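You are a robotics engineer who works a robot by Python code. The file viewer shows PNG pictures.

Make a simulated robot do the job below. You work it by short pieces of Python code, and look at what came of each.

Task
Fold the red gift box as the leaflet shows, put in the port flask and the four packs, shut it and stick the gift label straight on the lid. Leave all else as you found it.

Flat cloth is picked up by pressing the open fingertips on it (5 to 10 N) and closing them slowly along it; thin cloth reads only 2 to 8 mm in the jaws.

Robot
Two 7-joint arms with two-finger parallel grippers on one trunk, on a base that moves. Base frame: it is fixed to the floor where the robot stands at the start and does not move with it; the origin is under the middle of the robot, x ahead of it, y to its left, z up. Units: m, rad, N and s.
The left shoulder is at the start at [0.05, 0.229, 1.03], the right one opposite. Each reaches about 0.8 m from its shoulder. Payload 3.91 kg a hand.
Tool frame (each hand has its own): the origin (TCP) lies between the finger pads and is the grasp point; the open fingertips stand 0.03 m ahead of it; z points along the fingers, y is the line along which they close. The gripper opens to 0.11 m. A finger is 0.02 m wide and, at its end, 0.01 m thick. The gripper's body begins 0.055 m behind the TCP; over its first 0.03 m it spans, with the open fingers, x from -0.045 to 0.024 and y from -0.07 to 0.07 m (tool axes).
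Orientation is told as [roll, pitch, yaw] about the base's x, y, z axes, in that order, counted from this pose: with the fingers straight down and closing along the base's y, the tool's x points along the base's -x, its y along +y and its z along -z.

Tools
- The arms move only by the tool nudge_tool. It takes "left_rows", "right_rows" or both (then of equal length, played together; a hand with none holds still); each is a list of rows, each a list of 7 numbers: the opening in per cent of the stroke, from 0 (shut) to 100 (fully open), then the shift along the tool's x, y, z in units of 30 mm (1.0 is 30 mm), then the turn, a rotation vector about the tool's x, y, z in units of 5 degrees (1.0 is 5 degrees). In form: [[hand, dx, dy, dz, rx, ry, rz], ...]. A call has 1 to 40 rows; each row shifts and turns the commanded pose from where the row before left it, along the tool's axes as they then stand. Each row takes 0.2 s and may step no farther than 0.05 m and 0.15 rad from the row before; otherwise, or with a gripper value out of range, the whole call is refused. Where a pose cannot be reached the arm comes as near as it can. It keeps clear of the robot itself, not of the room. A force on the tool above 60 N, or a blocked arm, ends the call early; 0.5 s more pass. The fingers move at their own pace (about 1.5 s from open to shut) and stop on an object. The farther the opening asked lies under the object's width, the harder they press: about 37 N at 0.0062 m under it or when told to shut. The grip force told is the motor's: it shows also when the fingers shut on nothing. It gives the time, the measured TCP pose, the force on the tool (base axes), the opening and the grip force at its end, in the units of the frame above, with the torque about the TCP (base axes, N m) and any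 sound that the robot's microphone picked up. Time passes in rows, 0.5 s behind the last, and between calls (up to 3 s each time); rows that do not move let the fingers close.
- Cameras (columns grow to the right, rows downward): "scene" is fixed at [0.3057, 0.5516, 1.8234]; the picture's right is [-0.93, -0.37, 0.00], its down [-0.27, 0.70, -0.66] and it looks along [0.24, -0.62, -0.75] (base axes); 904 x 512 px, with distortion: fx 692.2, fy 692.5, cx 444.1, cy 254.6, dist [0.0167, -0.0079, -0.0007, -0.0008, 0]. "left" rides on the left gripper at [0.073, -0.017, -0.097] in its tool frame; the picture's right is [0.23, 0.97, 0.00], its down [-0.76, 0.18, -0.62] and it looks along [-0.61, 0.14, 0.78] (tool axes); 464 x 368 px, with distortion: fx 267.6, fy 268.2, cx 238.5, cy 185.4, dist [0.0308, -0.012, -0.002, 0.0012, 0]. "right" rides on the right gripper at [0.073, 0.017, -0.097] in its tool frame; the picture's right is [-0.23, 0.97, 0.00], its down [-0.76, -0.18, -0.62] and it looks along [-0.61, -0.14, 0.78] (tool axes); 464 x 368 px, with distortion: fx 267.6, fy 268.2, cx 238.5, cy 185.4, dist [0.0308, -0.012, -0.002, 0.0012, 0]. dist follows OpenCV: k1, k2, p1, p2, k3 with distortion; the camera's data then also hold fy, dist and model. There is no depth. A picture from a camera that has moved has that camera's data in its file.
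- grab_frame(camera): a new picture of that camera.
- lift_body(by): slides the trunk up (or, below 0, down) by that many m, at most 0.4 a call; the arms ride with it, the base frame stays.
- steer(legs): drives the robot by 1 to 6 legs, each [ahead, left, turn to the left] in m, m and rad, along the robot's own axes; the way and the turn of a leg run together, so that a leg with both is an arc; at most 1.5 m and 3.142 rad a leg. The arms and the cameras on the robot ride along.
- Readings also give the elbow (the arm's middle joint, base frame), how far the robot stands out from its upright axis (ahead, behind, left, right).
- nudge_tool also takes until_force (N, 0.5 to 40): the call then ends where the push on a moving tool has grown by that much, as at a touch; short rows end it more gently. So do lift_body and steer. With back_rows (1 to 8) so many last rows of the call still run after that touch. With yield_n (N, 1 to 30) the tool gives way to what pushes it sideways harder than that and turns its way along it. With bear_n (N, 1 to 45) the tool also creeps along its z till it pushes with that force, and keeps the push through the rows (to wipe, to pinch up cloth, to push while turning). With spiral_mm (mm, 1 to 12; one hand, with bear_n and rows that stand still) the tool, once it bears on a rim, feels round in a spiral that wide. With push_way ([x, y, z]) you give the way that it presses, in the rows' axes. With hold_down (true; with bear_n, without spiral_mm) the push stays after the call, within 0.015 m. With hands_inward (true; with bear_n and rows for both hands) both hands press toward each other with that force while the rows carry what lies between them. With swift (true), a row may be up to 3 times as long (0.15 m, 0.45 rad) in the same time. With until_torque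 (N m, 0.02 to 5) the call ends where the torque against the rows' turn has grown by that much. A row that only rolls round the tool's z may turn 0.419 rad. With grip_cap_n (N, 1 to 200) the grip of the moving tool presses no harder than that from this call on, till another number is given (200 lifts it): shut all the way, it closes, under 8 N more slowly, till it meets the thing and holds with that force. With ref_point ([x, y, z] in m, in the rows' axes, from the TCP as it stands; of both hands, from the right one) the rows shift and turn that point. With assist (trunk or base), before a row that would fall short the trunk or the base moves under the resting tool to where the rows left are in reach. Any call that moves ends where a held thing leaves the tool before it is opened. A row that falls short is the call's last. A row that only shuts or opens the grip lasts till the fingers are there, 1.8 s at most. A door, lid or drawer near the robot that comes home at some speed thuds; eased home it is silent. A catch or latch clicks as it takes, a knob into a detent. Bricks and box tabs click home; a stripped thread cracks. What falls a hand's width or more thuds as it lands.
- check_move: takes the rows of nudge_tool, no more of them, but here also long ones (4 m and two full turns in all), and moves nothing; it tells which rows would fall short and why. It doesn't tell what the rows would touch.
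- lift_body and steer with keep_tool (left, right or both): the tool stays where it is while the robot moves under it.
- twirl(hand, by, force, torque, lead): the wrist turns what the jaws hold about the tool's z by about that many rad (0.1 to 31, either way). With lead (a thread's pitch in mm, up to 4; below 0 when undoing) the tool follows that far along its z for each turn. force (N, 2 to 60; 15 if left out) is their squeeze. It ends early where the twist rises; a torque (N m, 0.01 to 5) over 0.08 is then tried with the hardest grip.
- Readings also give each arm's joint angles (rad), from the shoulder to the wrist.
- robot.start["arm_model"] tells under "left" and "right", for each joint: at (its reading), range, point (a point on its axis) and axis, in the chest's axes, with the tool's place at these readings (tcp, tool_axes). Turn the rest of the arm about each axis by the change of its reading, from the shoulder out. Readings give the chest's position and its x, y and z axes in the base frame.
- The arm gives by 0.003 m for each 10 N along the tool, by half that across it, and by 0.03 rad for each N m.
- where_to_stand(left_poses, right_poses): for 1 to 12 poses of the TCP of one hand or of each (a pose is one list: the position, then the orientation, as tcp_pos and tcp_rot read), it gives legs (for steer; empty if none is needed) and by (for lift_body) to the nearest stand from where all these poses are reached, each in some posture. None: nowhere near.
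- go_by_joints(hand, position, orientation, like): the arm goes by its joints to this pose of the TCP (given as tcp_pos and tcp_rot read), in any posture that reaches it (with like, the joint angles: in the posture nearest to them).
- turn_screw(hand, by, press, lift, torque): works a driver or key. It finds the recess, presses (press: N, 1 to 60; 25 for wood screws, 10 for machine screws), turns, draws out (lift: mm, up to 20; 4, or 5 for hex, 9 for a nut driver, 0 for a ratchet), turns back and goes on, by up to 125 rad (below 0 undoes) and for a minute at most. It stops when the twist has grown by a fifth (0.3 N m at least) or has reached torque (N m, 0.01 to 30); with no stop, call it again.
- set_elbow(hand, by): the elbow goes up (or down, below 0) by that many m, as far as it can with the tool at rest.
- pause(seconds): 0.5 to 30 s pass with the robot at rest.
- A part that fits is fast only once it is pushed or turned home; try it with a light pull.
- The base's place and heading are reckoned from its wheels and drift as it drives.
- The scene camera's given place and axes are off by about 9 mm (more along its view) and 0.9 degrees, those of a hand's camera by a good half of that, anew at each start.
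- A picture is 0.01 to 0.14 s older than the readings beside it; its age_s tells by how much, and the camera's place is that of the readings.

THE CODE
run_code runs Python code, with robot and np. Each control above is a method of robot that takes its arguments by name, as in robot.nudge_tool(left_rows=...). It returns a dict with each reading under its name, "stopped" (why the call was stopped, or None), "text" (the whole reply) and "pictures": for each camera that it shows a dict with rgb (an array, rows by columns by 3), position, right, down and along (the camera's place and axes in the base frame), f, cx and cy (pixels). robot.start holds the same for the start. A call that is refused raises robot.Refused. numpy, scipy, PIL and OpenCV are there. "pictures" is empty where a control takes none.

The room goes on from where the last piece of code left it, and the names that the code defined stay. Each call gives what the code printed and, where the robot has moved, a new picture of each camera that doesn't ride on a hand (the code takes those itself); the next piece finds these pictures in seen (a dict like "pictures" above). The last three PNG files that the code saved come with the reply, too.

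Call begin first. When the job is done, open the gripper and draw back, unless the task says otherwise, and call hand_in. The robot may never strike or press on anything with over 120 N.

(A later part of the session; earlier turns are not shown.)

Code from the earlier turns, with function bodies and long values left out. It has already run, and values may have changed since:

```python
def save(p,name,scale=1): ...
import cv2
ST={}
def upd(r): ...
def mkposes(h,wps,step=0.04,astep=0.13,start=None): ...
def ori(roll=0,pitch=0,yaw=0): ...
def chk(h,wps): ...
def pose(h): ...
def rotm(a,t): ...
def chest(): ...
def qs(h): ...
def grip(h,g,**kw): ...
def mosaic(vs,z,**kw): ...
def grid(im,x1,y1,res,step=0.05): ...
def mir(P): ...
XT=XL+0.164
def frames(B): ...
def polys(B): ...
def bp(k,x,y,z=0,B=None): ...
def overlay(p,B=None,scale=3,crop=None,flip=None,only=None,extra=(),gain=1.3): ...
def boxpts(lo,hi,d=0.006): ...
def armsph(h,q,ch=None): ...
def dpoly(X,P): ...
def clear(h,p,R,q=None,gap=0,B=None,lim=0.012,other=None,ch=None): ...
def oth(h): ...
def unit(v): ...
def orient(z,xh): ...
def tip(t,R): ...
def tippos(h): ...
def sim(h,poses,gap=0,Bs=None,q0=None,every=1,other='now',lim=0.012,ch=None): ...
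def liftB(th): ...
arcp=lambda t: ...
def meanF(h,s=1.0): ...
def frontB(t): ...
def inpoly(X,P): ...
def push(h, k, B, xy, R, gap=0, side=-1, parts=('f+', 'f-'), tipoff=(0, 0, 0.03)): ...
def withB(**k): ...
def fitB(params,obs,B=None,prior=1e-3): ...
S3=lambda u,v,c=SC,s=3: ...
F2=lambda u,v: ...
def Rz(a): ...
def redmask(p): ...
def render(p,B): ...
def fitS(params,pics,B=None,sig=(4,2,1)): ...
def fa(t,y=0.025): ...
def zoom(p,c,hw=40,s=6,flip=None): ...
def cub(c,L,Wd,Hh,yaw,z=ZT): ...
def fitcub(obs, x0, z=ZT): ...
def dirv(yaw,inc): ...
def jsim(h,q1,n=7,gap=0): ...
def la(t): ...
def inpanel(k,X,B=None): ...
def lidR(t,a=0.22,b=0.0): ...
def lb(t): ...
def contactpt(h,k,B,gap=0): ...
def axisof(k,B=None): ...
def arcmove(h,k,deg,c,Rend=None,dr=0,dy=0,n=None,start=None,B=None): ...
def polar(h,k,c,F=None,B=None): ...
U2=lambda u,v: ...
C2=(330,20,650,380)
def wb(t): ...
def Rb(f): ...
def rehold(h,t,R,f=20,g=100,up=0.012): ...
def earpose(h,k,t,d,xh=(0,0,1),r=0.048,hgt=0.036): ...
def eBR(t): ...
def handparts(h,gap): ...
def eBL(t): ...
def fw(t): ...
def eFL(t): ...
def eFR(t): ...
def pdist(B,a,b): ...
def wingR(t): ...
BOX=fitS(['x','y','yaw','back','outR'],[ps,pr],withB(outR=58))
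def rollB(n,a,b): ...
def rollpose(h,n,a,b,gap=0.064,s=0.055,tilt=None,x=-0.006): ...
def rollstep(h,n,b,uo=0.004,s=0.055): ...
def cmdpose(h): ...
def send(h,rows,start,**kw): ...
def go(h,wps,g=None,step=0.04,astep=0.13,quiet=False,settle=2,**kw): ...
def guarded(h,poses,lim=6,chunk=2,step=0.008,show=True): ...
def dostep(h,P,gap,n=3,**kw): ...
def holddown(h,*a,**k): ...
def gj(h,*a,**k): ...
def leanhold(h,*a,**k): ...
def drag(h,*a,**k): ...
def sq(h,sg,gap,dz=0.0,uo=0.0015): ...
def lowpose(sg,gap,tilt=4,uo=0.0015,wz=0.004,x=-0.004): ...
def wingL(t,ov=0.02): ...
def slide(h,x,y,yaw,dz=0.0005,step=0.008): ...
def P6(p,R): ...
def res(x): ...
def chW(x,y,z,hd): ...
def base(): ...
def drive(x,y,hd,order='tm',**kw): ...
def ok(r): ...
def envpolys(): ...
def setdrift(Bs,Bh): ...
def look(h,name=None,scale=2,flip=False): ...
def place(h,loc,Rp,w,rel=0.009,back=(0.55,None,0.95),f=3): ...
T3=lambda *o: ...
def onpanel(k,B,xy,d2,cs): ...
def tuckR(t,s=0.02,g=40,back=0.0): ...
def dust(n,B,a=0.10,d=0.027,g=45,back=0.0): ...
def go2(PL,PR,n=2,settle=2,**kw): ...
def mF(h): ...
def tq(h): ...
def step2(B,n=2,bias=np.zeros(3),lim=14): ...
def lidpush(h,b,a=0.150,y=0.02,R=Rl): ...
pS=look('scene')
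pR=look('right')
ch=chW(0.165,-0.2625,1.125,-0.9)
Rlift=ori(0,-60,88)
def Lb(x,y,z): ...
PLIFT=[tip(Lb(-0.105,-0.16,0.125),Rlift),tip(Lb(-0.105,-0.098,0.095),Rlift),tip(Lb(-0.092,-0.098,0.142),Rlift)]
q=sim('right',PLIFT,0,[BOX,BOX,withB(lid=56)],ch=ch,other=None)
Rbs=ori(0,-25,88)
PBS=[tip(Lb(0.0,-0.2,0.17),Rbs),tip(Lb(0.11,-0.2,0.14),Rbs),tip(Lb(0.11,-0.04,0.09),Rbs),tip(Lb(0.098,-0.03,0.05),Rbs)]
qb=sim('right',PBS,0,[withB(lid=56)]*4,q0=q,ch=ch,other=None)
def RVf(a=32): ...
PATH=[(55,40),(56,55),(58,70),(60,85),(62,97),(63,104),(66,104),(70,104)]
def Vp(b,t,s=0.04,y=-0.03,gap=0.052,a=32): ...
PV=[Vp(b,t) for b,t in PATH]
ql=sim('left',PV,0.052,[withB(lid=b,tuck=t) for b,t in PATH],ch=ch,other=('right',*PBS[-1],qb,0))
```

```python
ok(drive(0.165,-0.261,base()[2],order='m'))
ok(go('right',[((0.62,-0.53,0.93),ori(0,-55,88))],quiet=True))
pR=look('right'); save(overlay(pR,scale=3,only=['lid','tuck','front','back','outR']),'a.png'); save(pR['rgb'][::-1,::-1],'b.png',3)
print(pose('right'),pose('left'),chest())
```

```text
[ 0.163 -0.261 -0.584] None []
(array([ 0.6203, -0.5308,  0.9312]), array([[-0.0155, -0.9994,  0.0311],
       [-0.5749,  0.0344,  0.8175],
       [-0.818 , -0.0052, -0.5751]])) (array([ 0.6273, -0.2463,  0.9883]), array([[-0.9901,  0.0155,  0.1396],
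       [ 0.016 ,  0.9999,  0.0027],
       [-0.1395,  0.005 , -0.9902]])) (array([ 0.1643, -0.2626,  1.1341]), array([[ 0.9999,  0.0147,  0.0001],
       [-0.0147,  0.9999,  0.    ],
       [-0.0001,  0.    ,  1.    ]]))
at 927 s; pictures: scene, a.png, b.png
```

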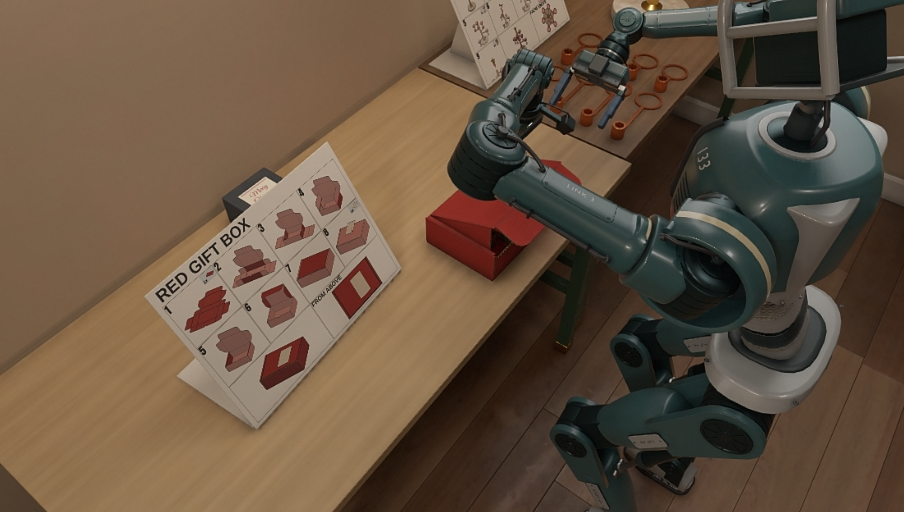

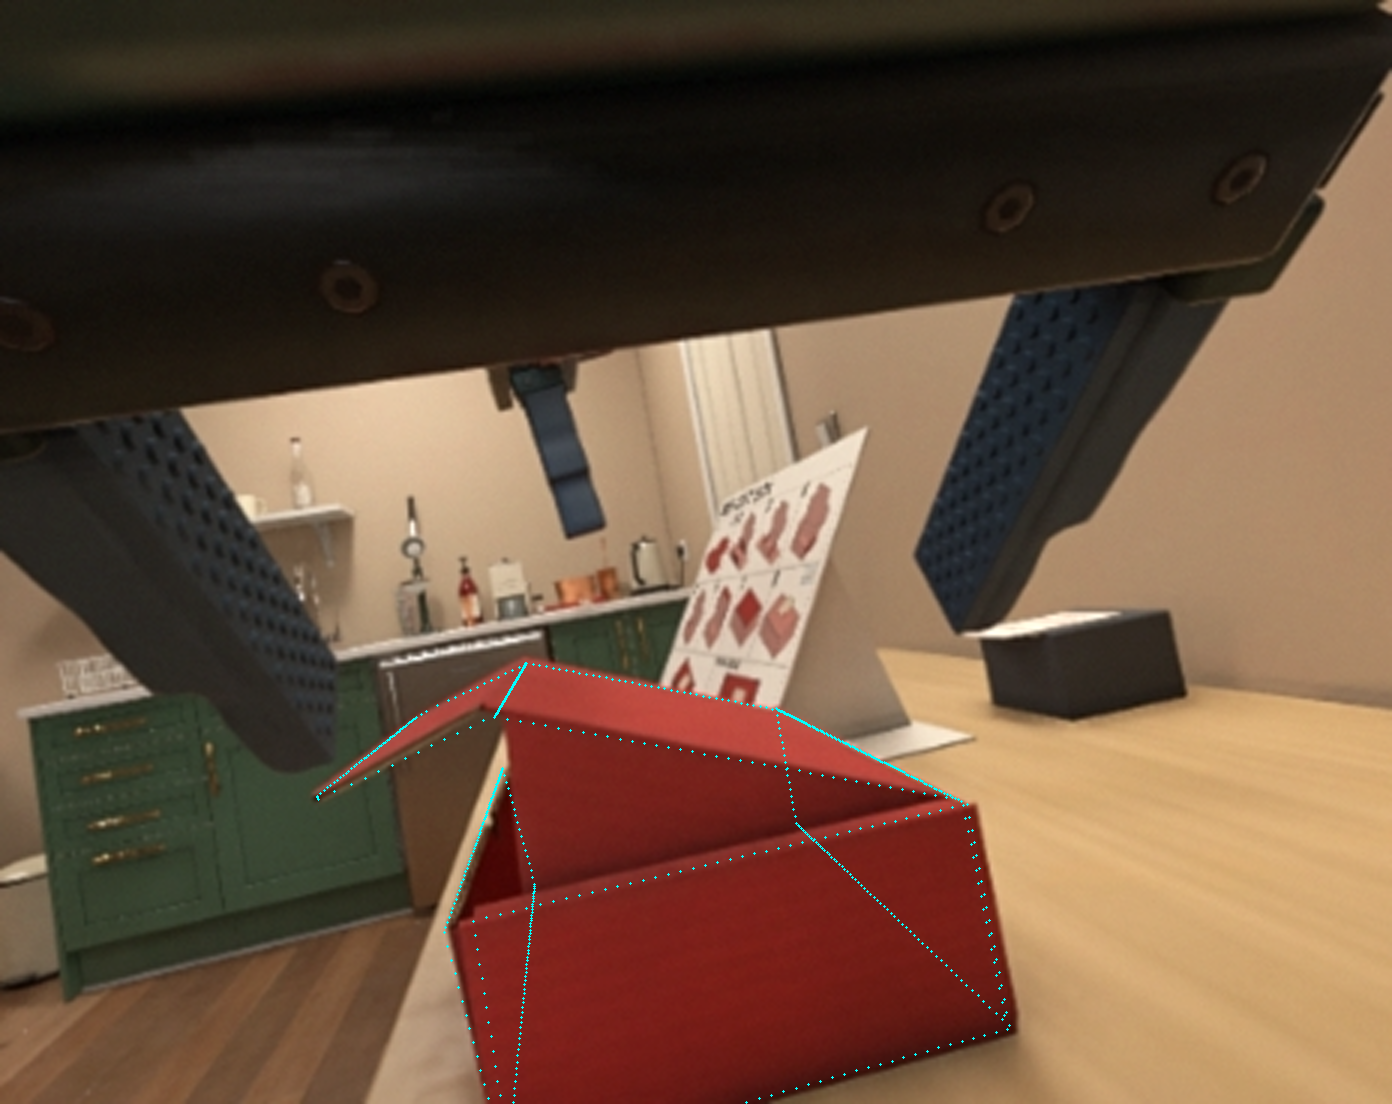

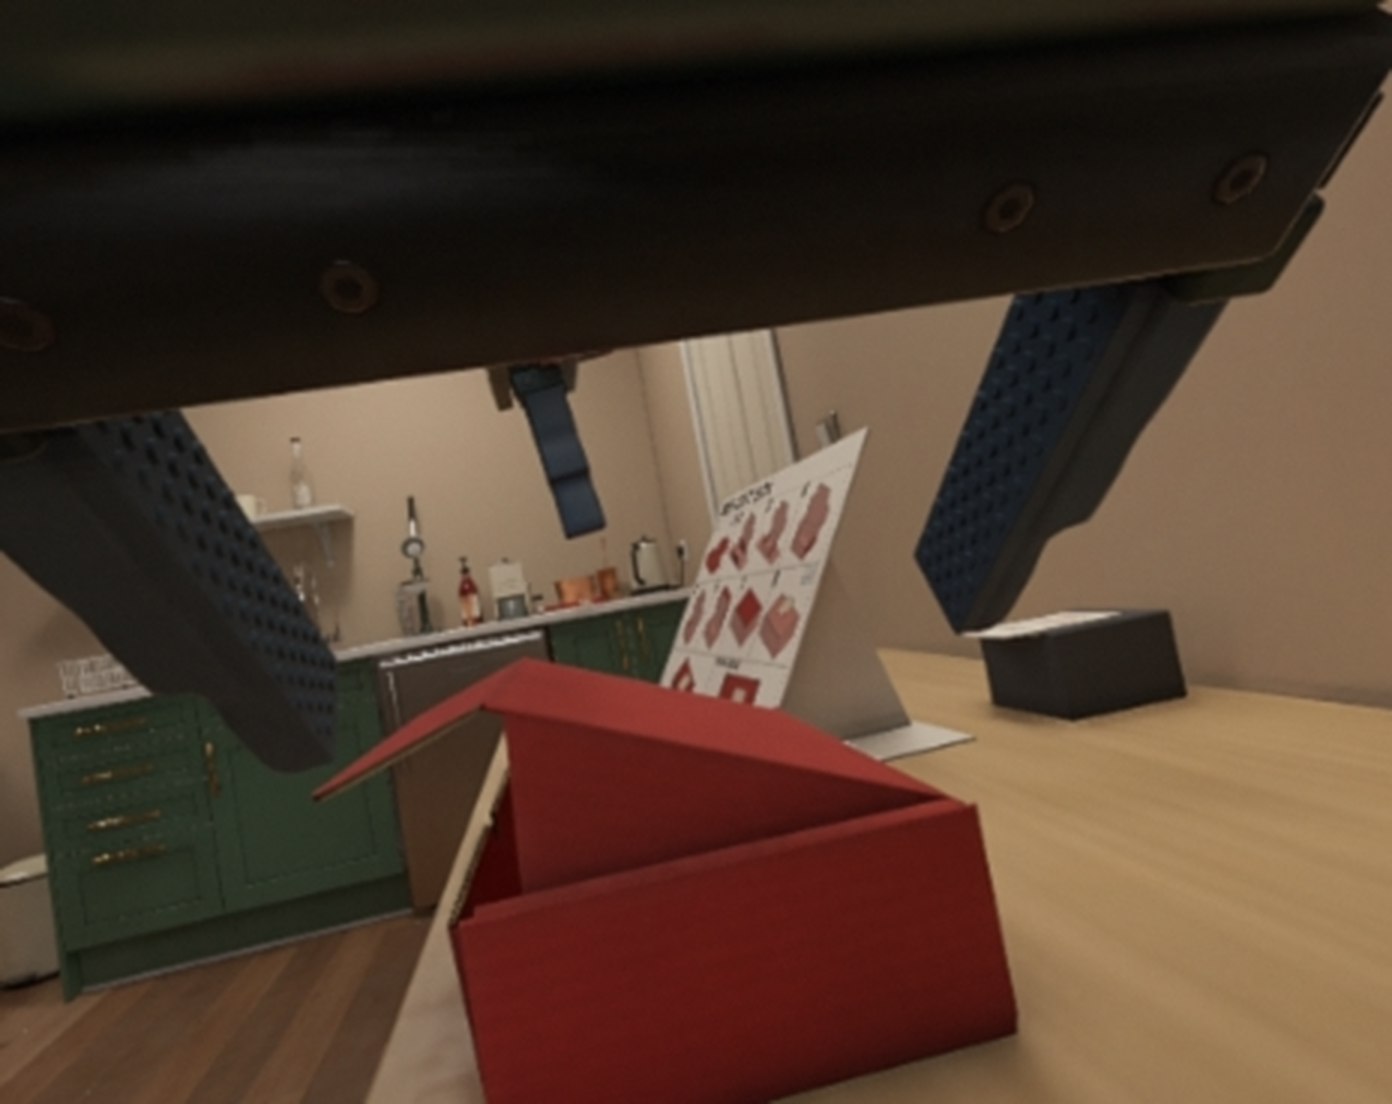

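```python
grip('right',0)
P0=tip(Lb(-0.103,-0.15,0.125),Rlift)
print(sim('right',[P0]+PLIFT[1:],0,[BOX,BOX,withB(lid=56)]))
ok(go('right',[P0],quiet=True))
print(mF('right'))
g=guarded('right',[tip(Lb(-0.105,-0.098,0.094),Rlift)],lim=3,chunk=3)
pR=look('right','a.png',2,True)
if g:
    g=guarded('right',[tip(Lb(-0.101,-0.098,0.118),Rlift),tip(Lb(-0.092,-0.098,0.144),Rlift)],lim=3.5,chunk=2,step=0.006)
    upd(robot.pause(seconds=0.6)); print(mF('right'))
pR=look('right'); save(overlay(pR,withB(lid=56),scale=2,only=['lid','tuck','front','back','outR']),'b.png')
```

```text
0 [ 0.543 -0.436  0.901]  j5 0.44 {}
1 [ 0.543 -0.384  0.871]  j4 0.55 {'f+:tuck': 5, 'f-:tuck': 8}
2 [ 0.556 -0.384  0.918]  j4 0.52 {'f+:tuck': 3, 'f-:tuck': 3}
[ 1.1824  1.115  -1.5152  1.9952  2.2632 -0.685  -1.2099]
[-0.4025  0.4202 -0.27  ]
[[0.3, -0.2, 0.2], [-0.6, 0.0, -0.7], [-0.7, 0.3, 0.6]]
[[-0.2, -0.1, 1.0], [1.3, -0.5, 1.2], [0.5, -0.3, -0.8], [-0.8, -0.4, 0.0], [0.5, 0.1, 0.6]]
[-0.485  -0.0057  0.03  ]
at 938 s; pictures: scene, a.png, b.png
```

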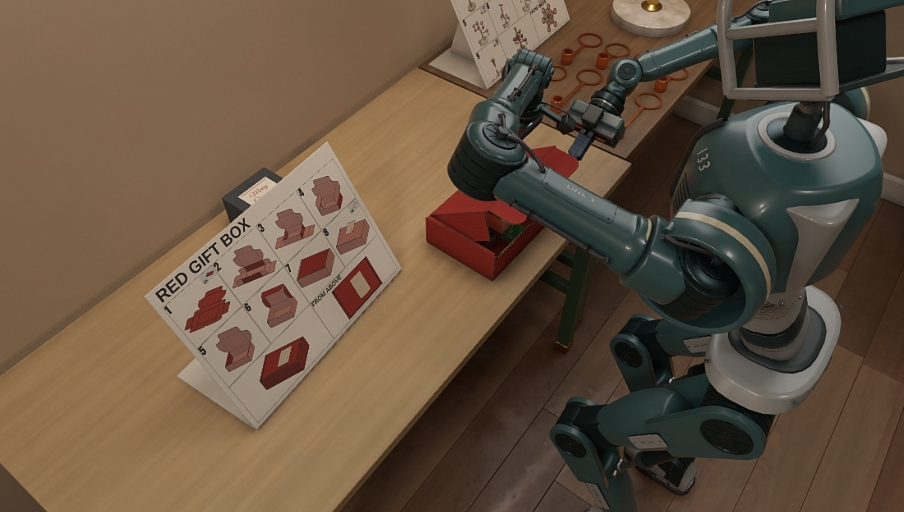

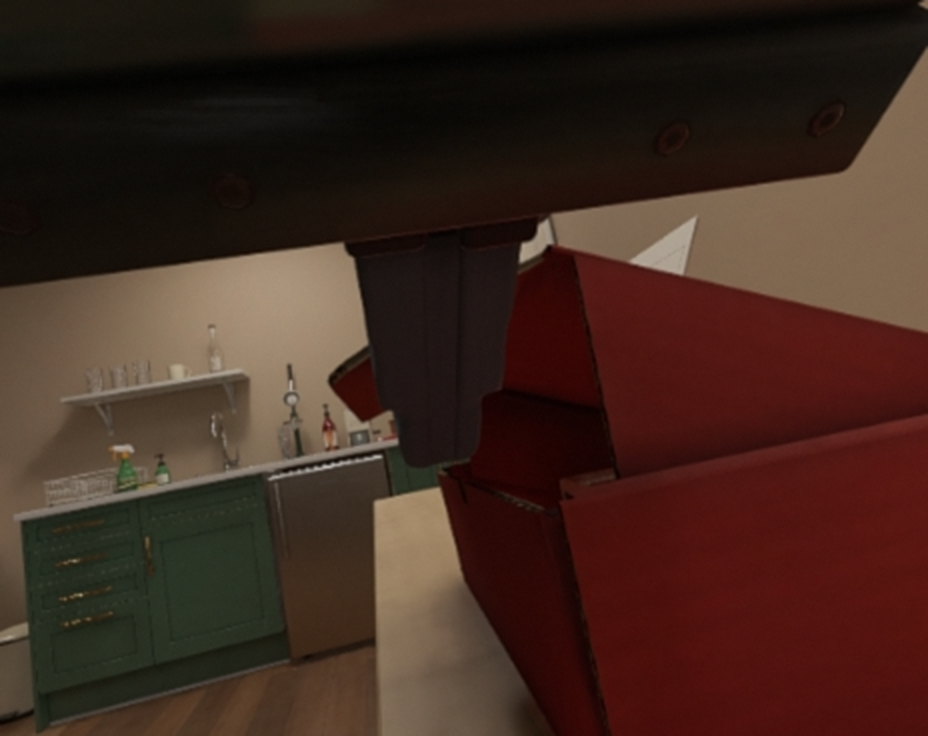

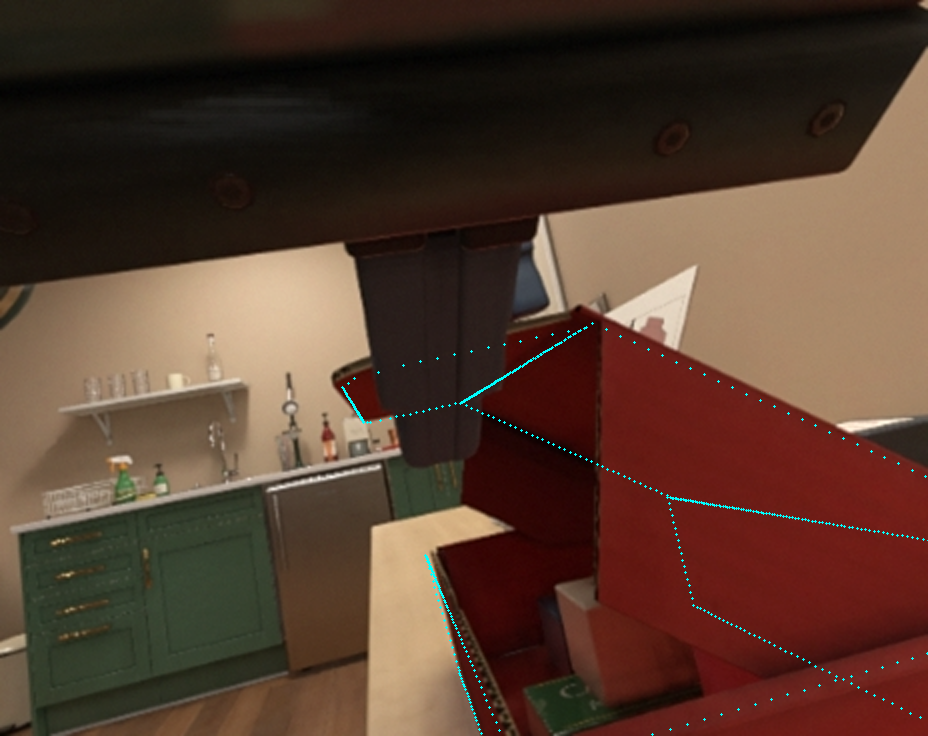

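```python
ok(go('right',[tip(Lb(-0.092,-0.100,0.136),Rlift),tip(Lb(-0.092,-0.15,0.15),Rlift),((0.62,-0.53,0.95),ori(0,-55,88))],quiet=True,step=0.015))
grip('right',100)
pR=look('right'); save(overlay(pR,withB(lid=56),scale=3,only=['lid','tuck','front','back','outR','dR']),'a.png'); save(pR['rgb'][::-1,::-1],'b.png',3)
```

```text
at 943 s; pictures: scene, a.png, b.png
```

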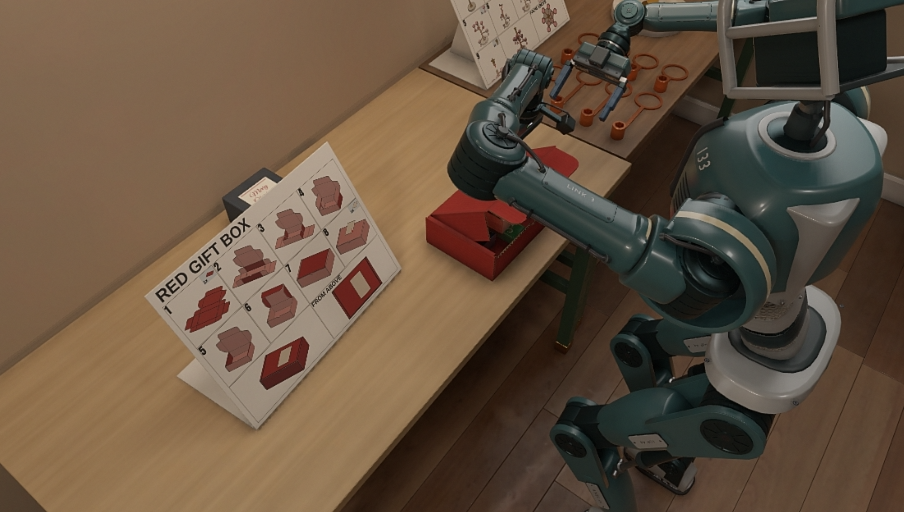

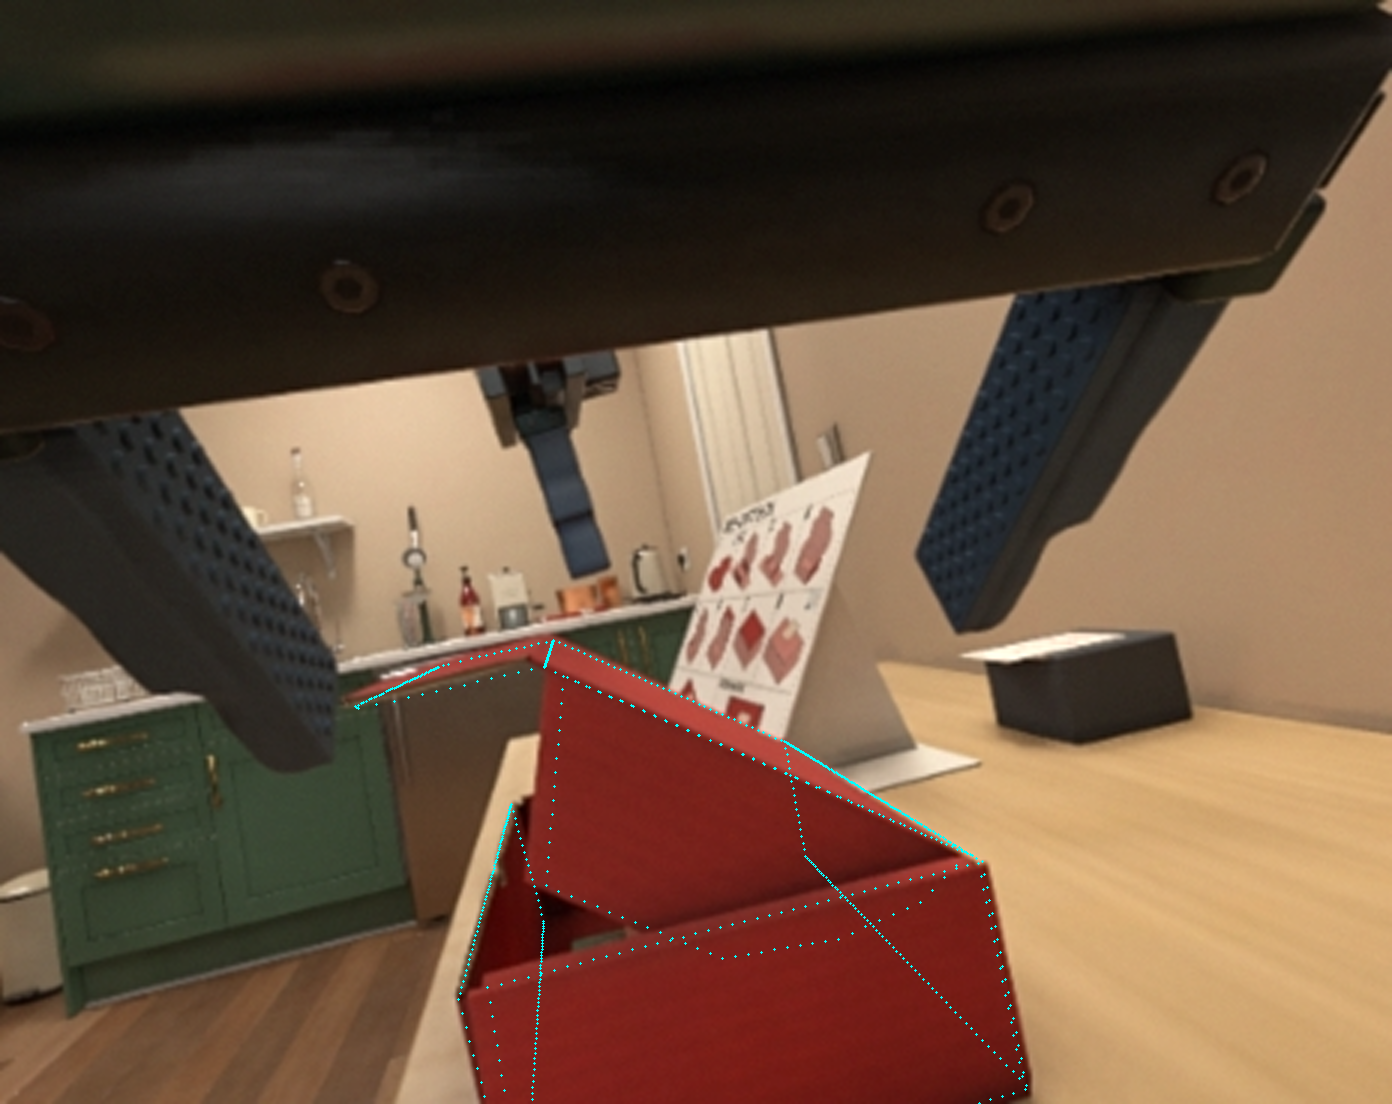

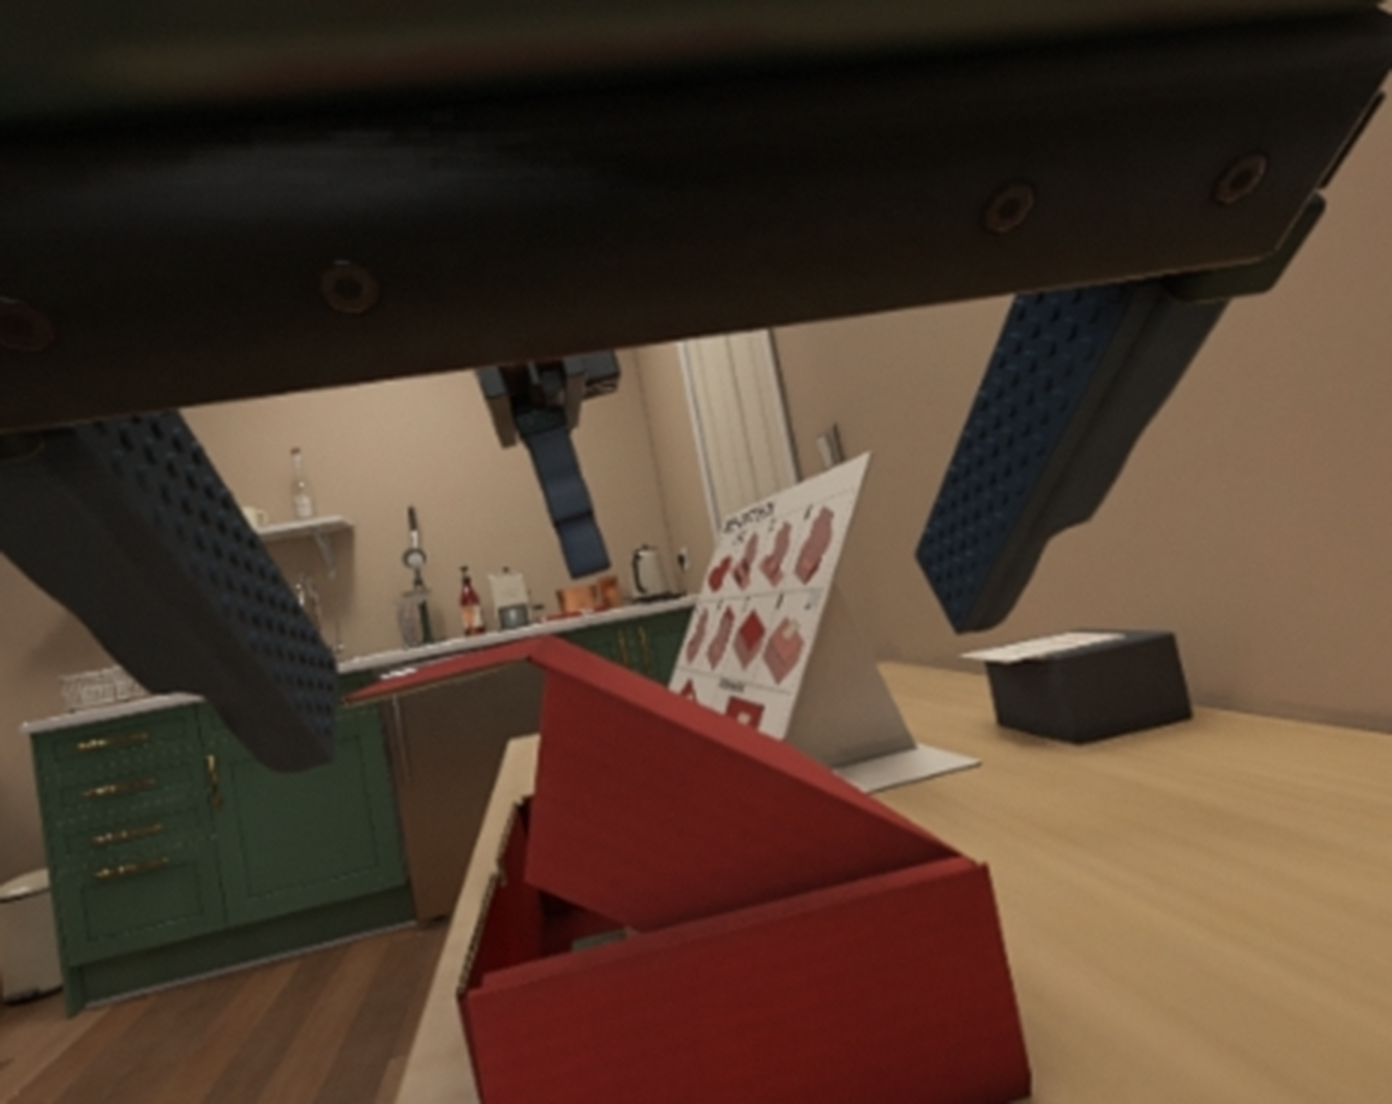

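```python
BOX.update(lid=56,tuck=35)
Pv0=Vp(56,35); Pv0=(Pv0[0]+[-0.005,0,0.03],Pv0[1])
wl=[((0.60,-0.25,1.015),None),Pv0]
sim('left',mkposes('left',wl),0.052,every=3)
Rbs=rotm(np.array([0,1.,0]),np.radians(4))@ori(0,-25,88)
print(Rbs[:,2])
PBS=[tip(Lb(0.04,-0.21,0.16),Rbs),tip(Lb(0.115,-0.19,0.14),Rbs),tip(Lb(0.115,-0.03,0.11),Rbs),tip(Lb(0.103,-0.025,0.056),Rbs)]
q=sim('right',mkposes('right',PBS),0,every=3,other=('left',*Pv0,ql,0.052))
chk('left',wl); chk('right',PBS)
```

```text
0 [ 0.6   -0.25   1.015]  j6 0.62 {}
3 [ 0.592 -0.259  1.012]  j6 0.56 {}
6 [ 0.584 -0.269  1.009]  j6 0.55 {}
9 [ 0.576 -0.278  1.007]  j6 0.56 {}
12 [ 0.568 -0.287  1.004]  j4 0.50 {}
13 [ 0.565 -0.291  1.003]  j4 0.48 {}
[-0.0485  0.4224 -0.9051]
0 [ 0.633 -0.523  0.949]  j5 0.52 {}
3 [ 0.673 -0.496  0.948]  j6 0.69 {}
6 [ 0.737 -0.476  0.935]  j6 0.58 {}
9 [ 0.764 -0.406  0.916]  j6 0.60 {}
12 [ 0.768 -0.31   0.898]  j2 0.59 {}
14 [ 0.756 -0.305  0.844]  j2 0.59 {'f+:back': 4, 'f+:lid': 4}
14 every row is in reach
15 every row is in reach
at 943 s; pictures: scene
```

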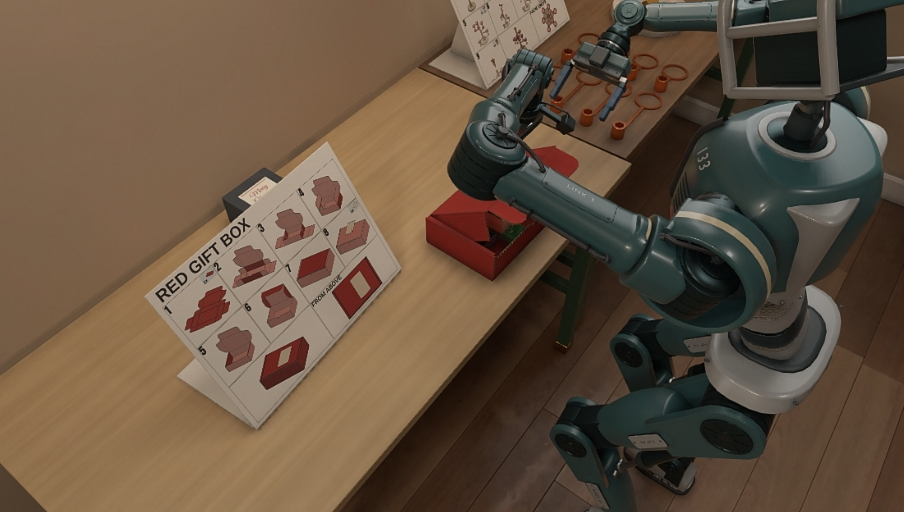

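```python
ok(go('left',wl,g=0.052/0.11*100,quiet=True))
P=Vp(56,35); ok(go('left',[(P[0]+[0,0,0.008],P[1])],quiet=True,step=0.01))
ok(go('right',[((0.61,-0.53,0.95),ori(0,-62,88))],quiet=True))
pR=look('right'); pL=look('left')
def fingerpoly(h,gap):
    p,R=pose(h); out=[]
    for s in(1,-1):
        out.append(np.array([p+R@np.array([a,s*(gap/2+b),0.03]) for a,b in((-.01,0),(.01,0),(.01,.01),(-.01,.01))]))
    return out
save(overlay(pR,scale=3,only=['lid','tuck','front'],extra=fingerpoly('left',0.052)),'a.png'); save(overlay(pL,scale=2,only=['lid','tuck','front']),'b.png'); print(ST['left_finger_gap'])
```

```text
0.0517
at 948 s; pictures: scene, a.png, b.png
```

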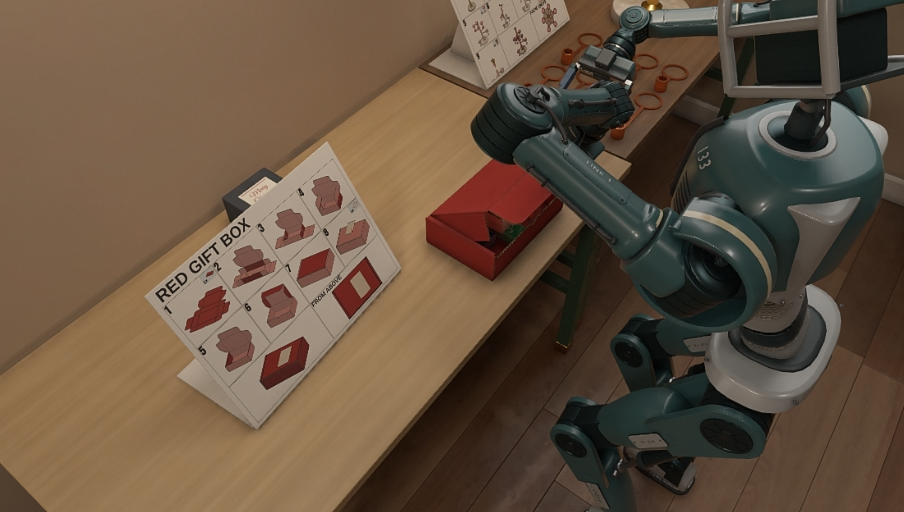

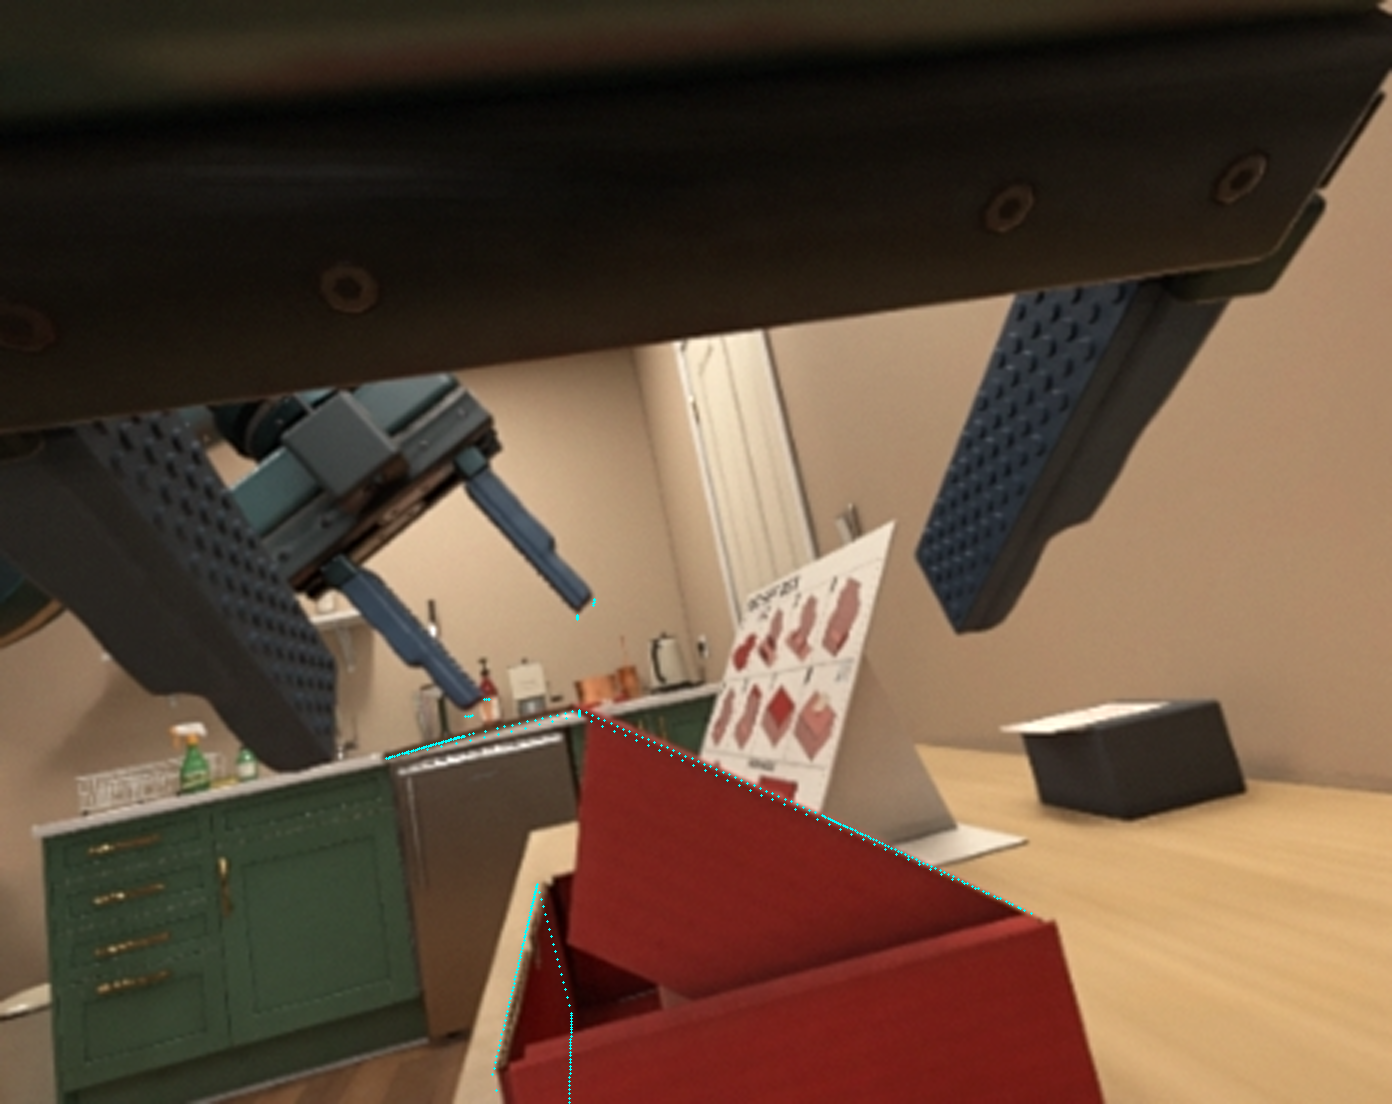

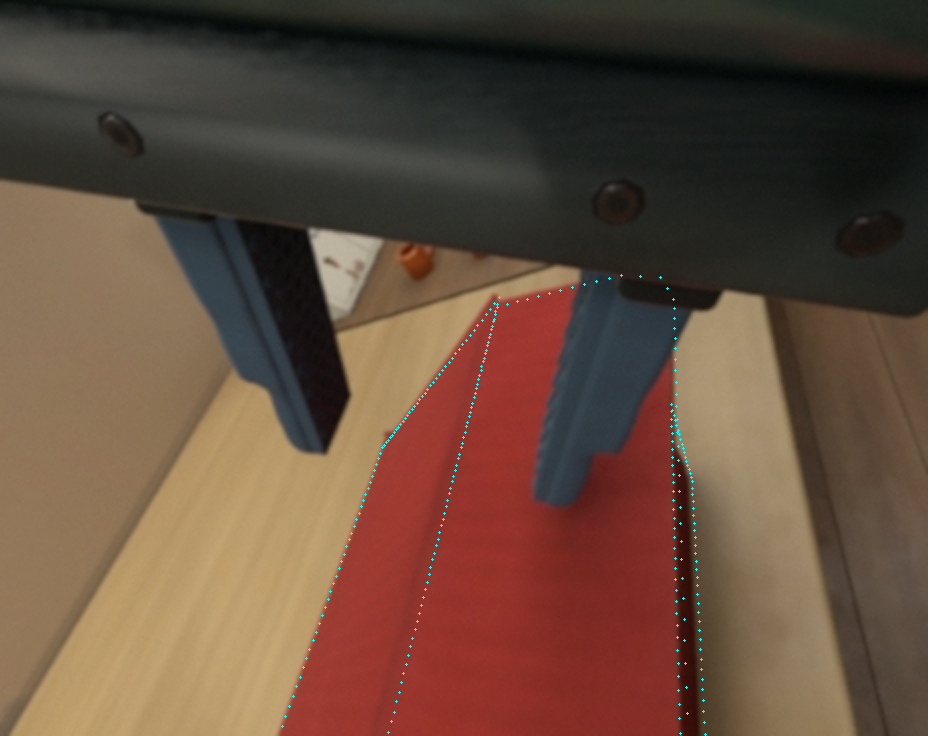

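```python
grip('right',0)
ok(go('right',PBS[:3],quiet=True))
g=guarded('right',[PBS[3]],lim=3,chunk=3,step=0.01)
upd(robot.pause(seconds=0.6)); print(mF('right'),pose('right')[0]-PBS[3][0])
pR=look('right'); save(overlay(pR,scale=2,only=['lid','back','outR']),'a.png')
```

```text
[[-0.1, 0.2, -0.5], [0.4, -0.4, -1.3]]
[0.2335 0.2489 0.04  ] [-0.0019  0.0005  0.0007]
at 956 s; pictures: scene, a.png
```

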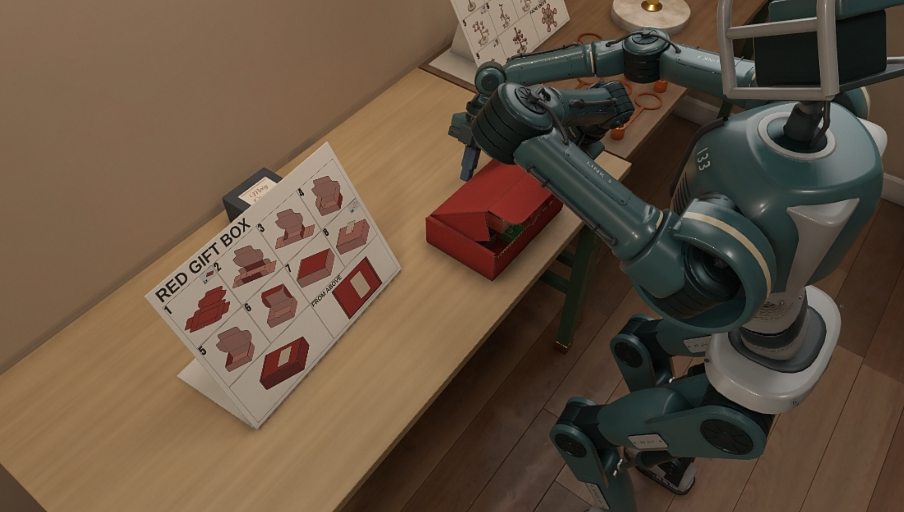

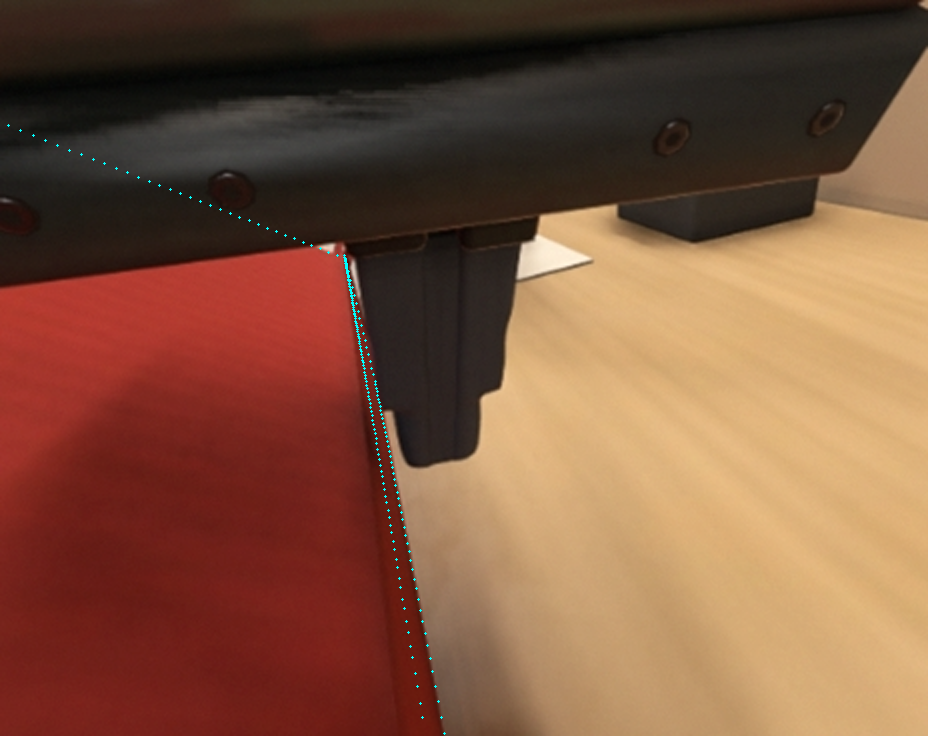

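```python
ok(go('right',[tip(Lb(0.103,-0.025,0.051),Rbs)],quiet=True,step=0.003,settle=3)); print(mF('right'))
def vstep(b,t,off=(0,0,0),n=3,gap=0.052,lim=12):
    P=Vp(b,t,gap=gap); r=go2((P[0]+np.array(off),P[1]),None,n=n,settle=3)
    print((b,t),'L',np.round(mF('left'),1),'R',np.round(mF('right'),1),'err',np.round((pose('left')[0]-P[0]-off)*1000,1),[l for l in r['text'].split('\n') if 'heard' in l or 'reach' in l],r['stopped'] or '')
    return np.linalg.norm(mF('left'))<lim and not r['stopped']
for b,t in[(56,35),(56,42),(56,50),(56.5,58),(57,65)]:
    if not vstep(b,t): break
pL=look('left'); pR=look('right'); pS=look('scene')
Bn=withB(lid=b,tuck=t)
save(overlay(pL,Bn,scale=2,only=['lid','tuck','front']),'a.png'); save(overlay(pR,Bn,scale=2,only=['lid','back']),'b.png'); save(overlay(pS,Bn,scale=4,crop=(400,120,620,300),only=['lid','tuck','front','outL']),'c.png')
```

```text
[ 0.4569 -0.1985  0.3   ]
(56, 35) L [ 0.2 -0.1  0.1] R [ 0.  -0.2  0. ] err [-0.4  0.1  0.6] [] 
(56, 42) L [-0.3 -0.6  0.6] R [-0.1  0.2  0.2] err [-1.4  0.3  0.2] [] 
(56, 50) L [-1.  -0.8  1.2] R [ 0.1  0.2 -0.4] err [-2.5  0.8  0.7] [] 
(56.5, 58) L [-2.8  1.1  2. ] R [-0.   0.4  0. ] err [-2.1  0.4  0.4] [] 
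(57, 65) L [-1.5 -0.4  1.7] R [0.  0.1 0.1] err [-1.4  0.8  0.5] []
at 963 s; pictures: scene, a.png, b.png, c.png
```

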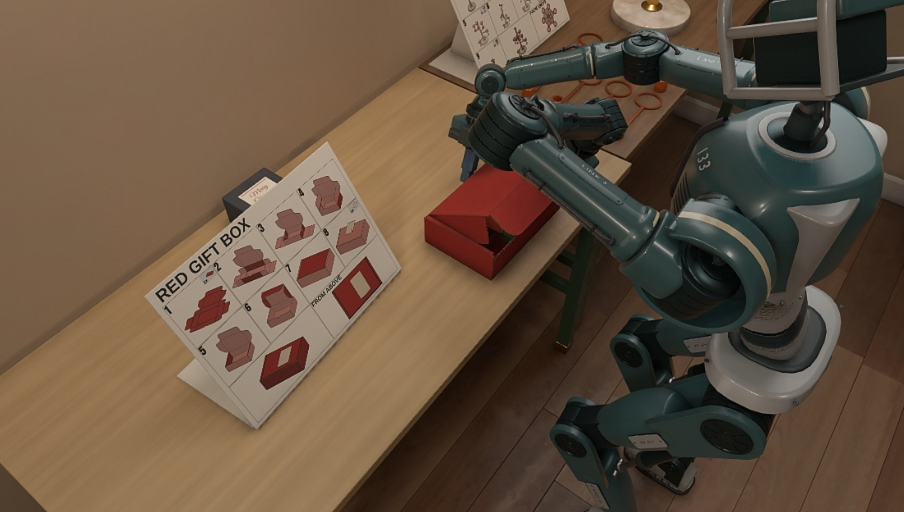

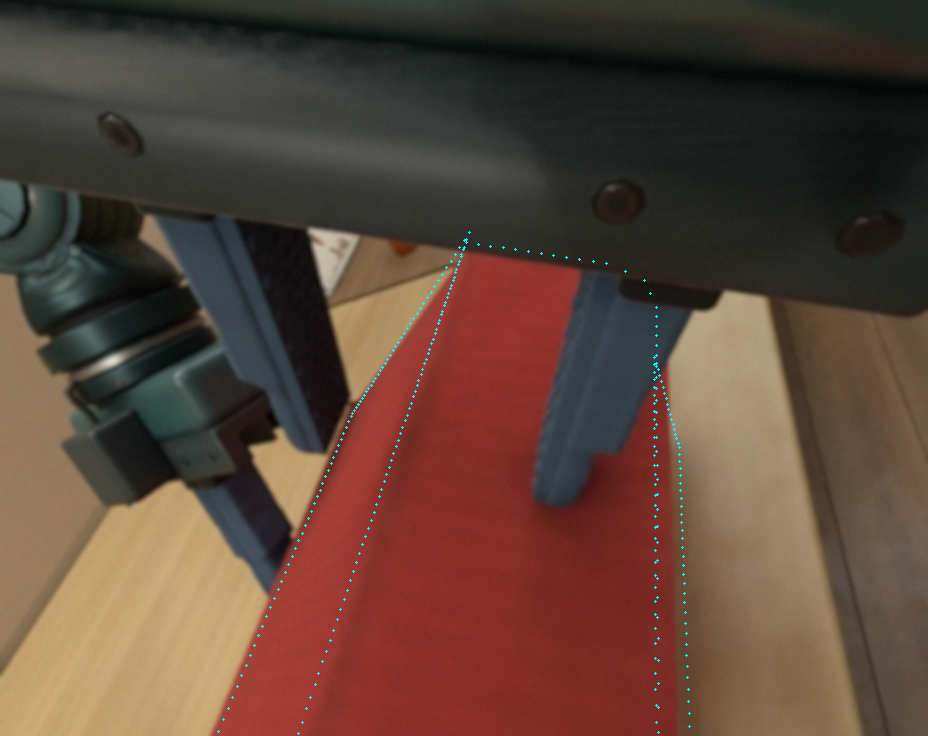

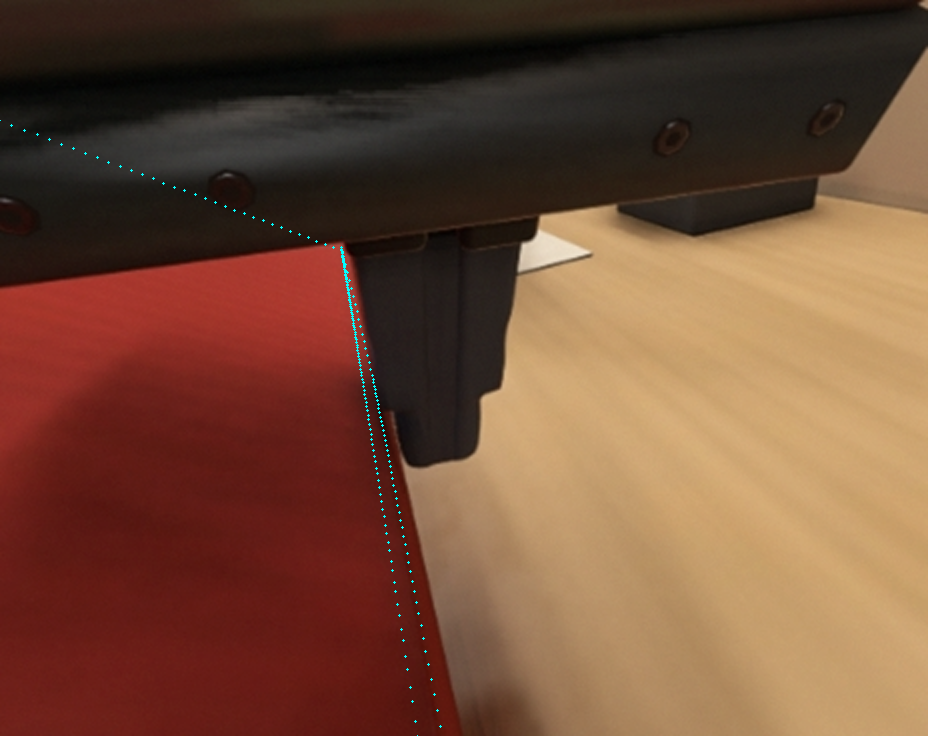

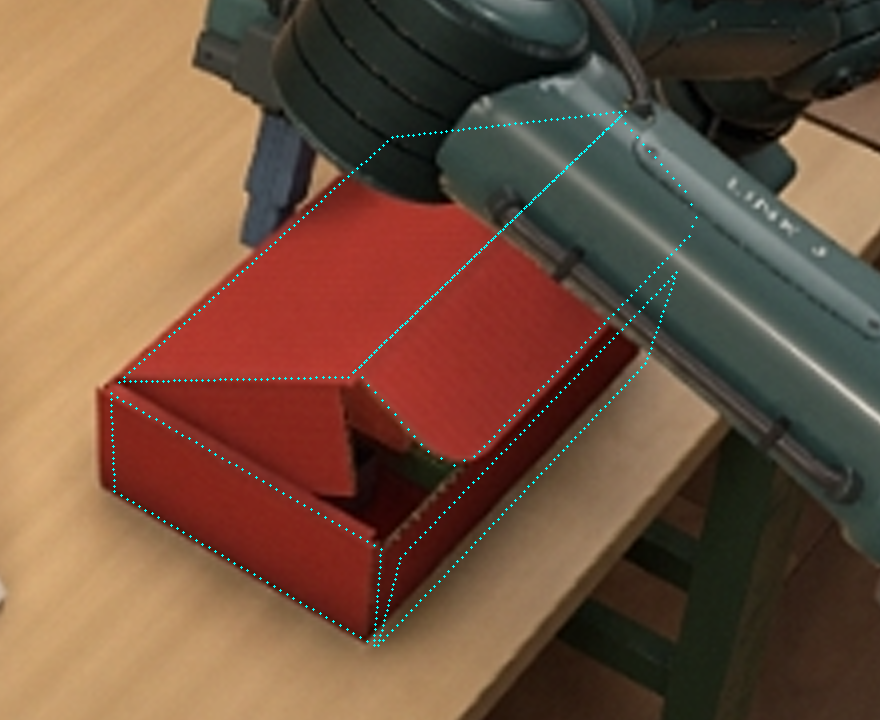

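```python
def big(p,s=3,g=1.6,crop=None):
    im=p['rgb'] if p['cam']=='scene' else p['rgb'][::-1,::-1]
    im=cv2.resize(np.clip(im*float(g),0,255).astype(np.uint8),None,fx=s,fy=s,interpolation=cv2.INTER_CUBIC)
    return im if crop is None else np.ascontiguousarray(im[crop[1]*s:crop[3]*s,crop[0]*s:crop[2]*s])
save(big(pL),'a.png'); save(big(pS,6,1.4,(400,140,600,290)),'b.png')
```

```text
at 963 s; pictures: a.png, b.png
```

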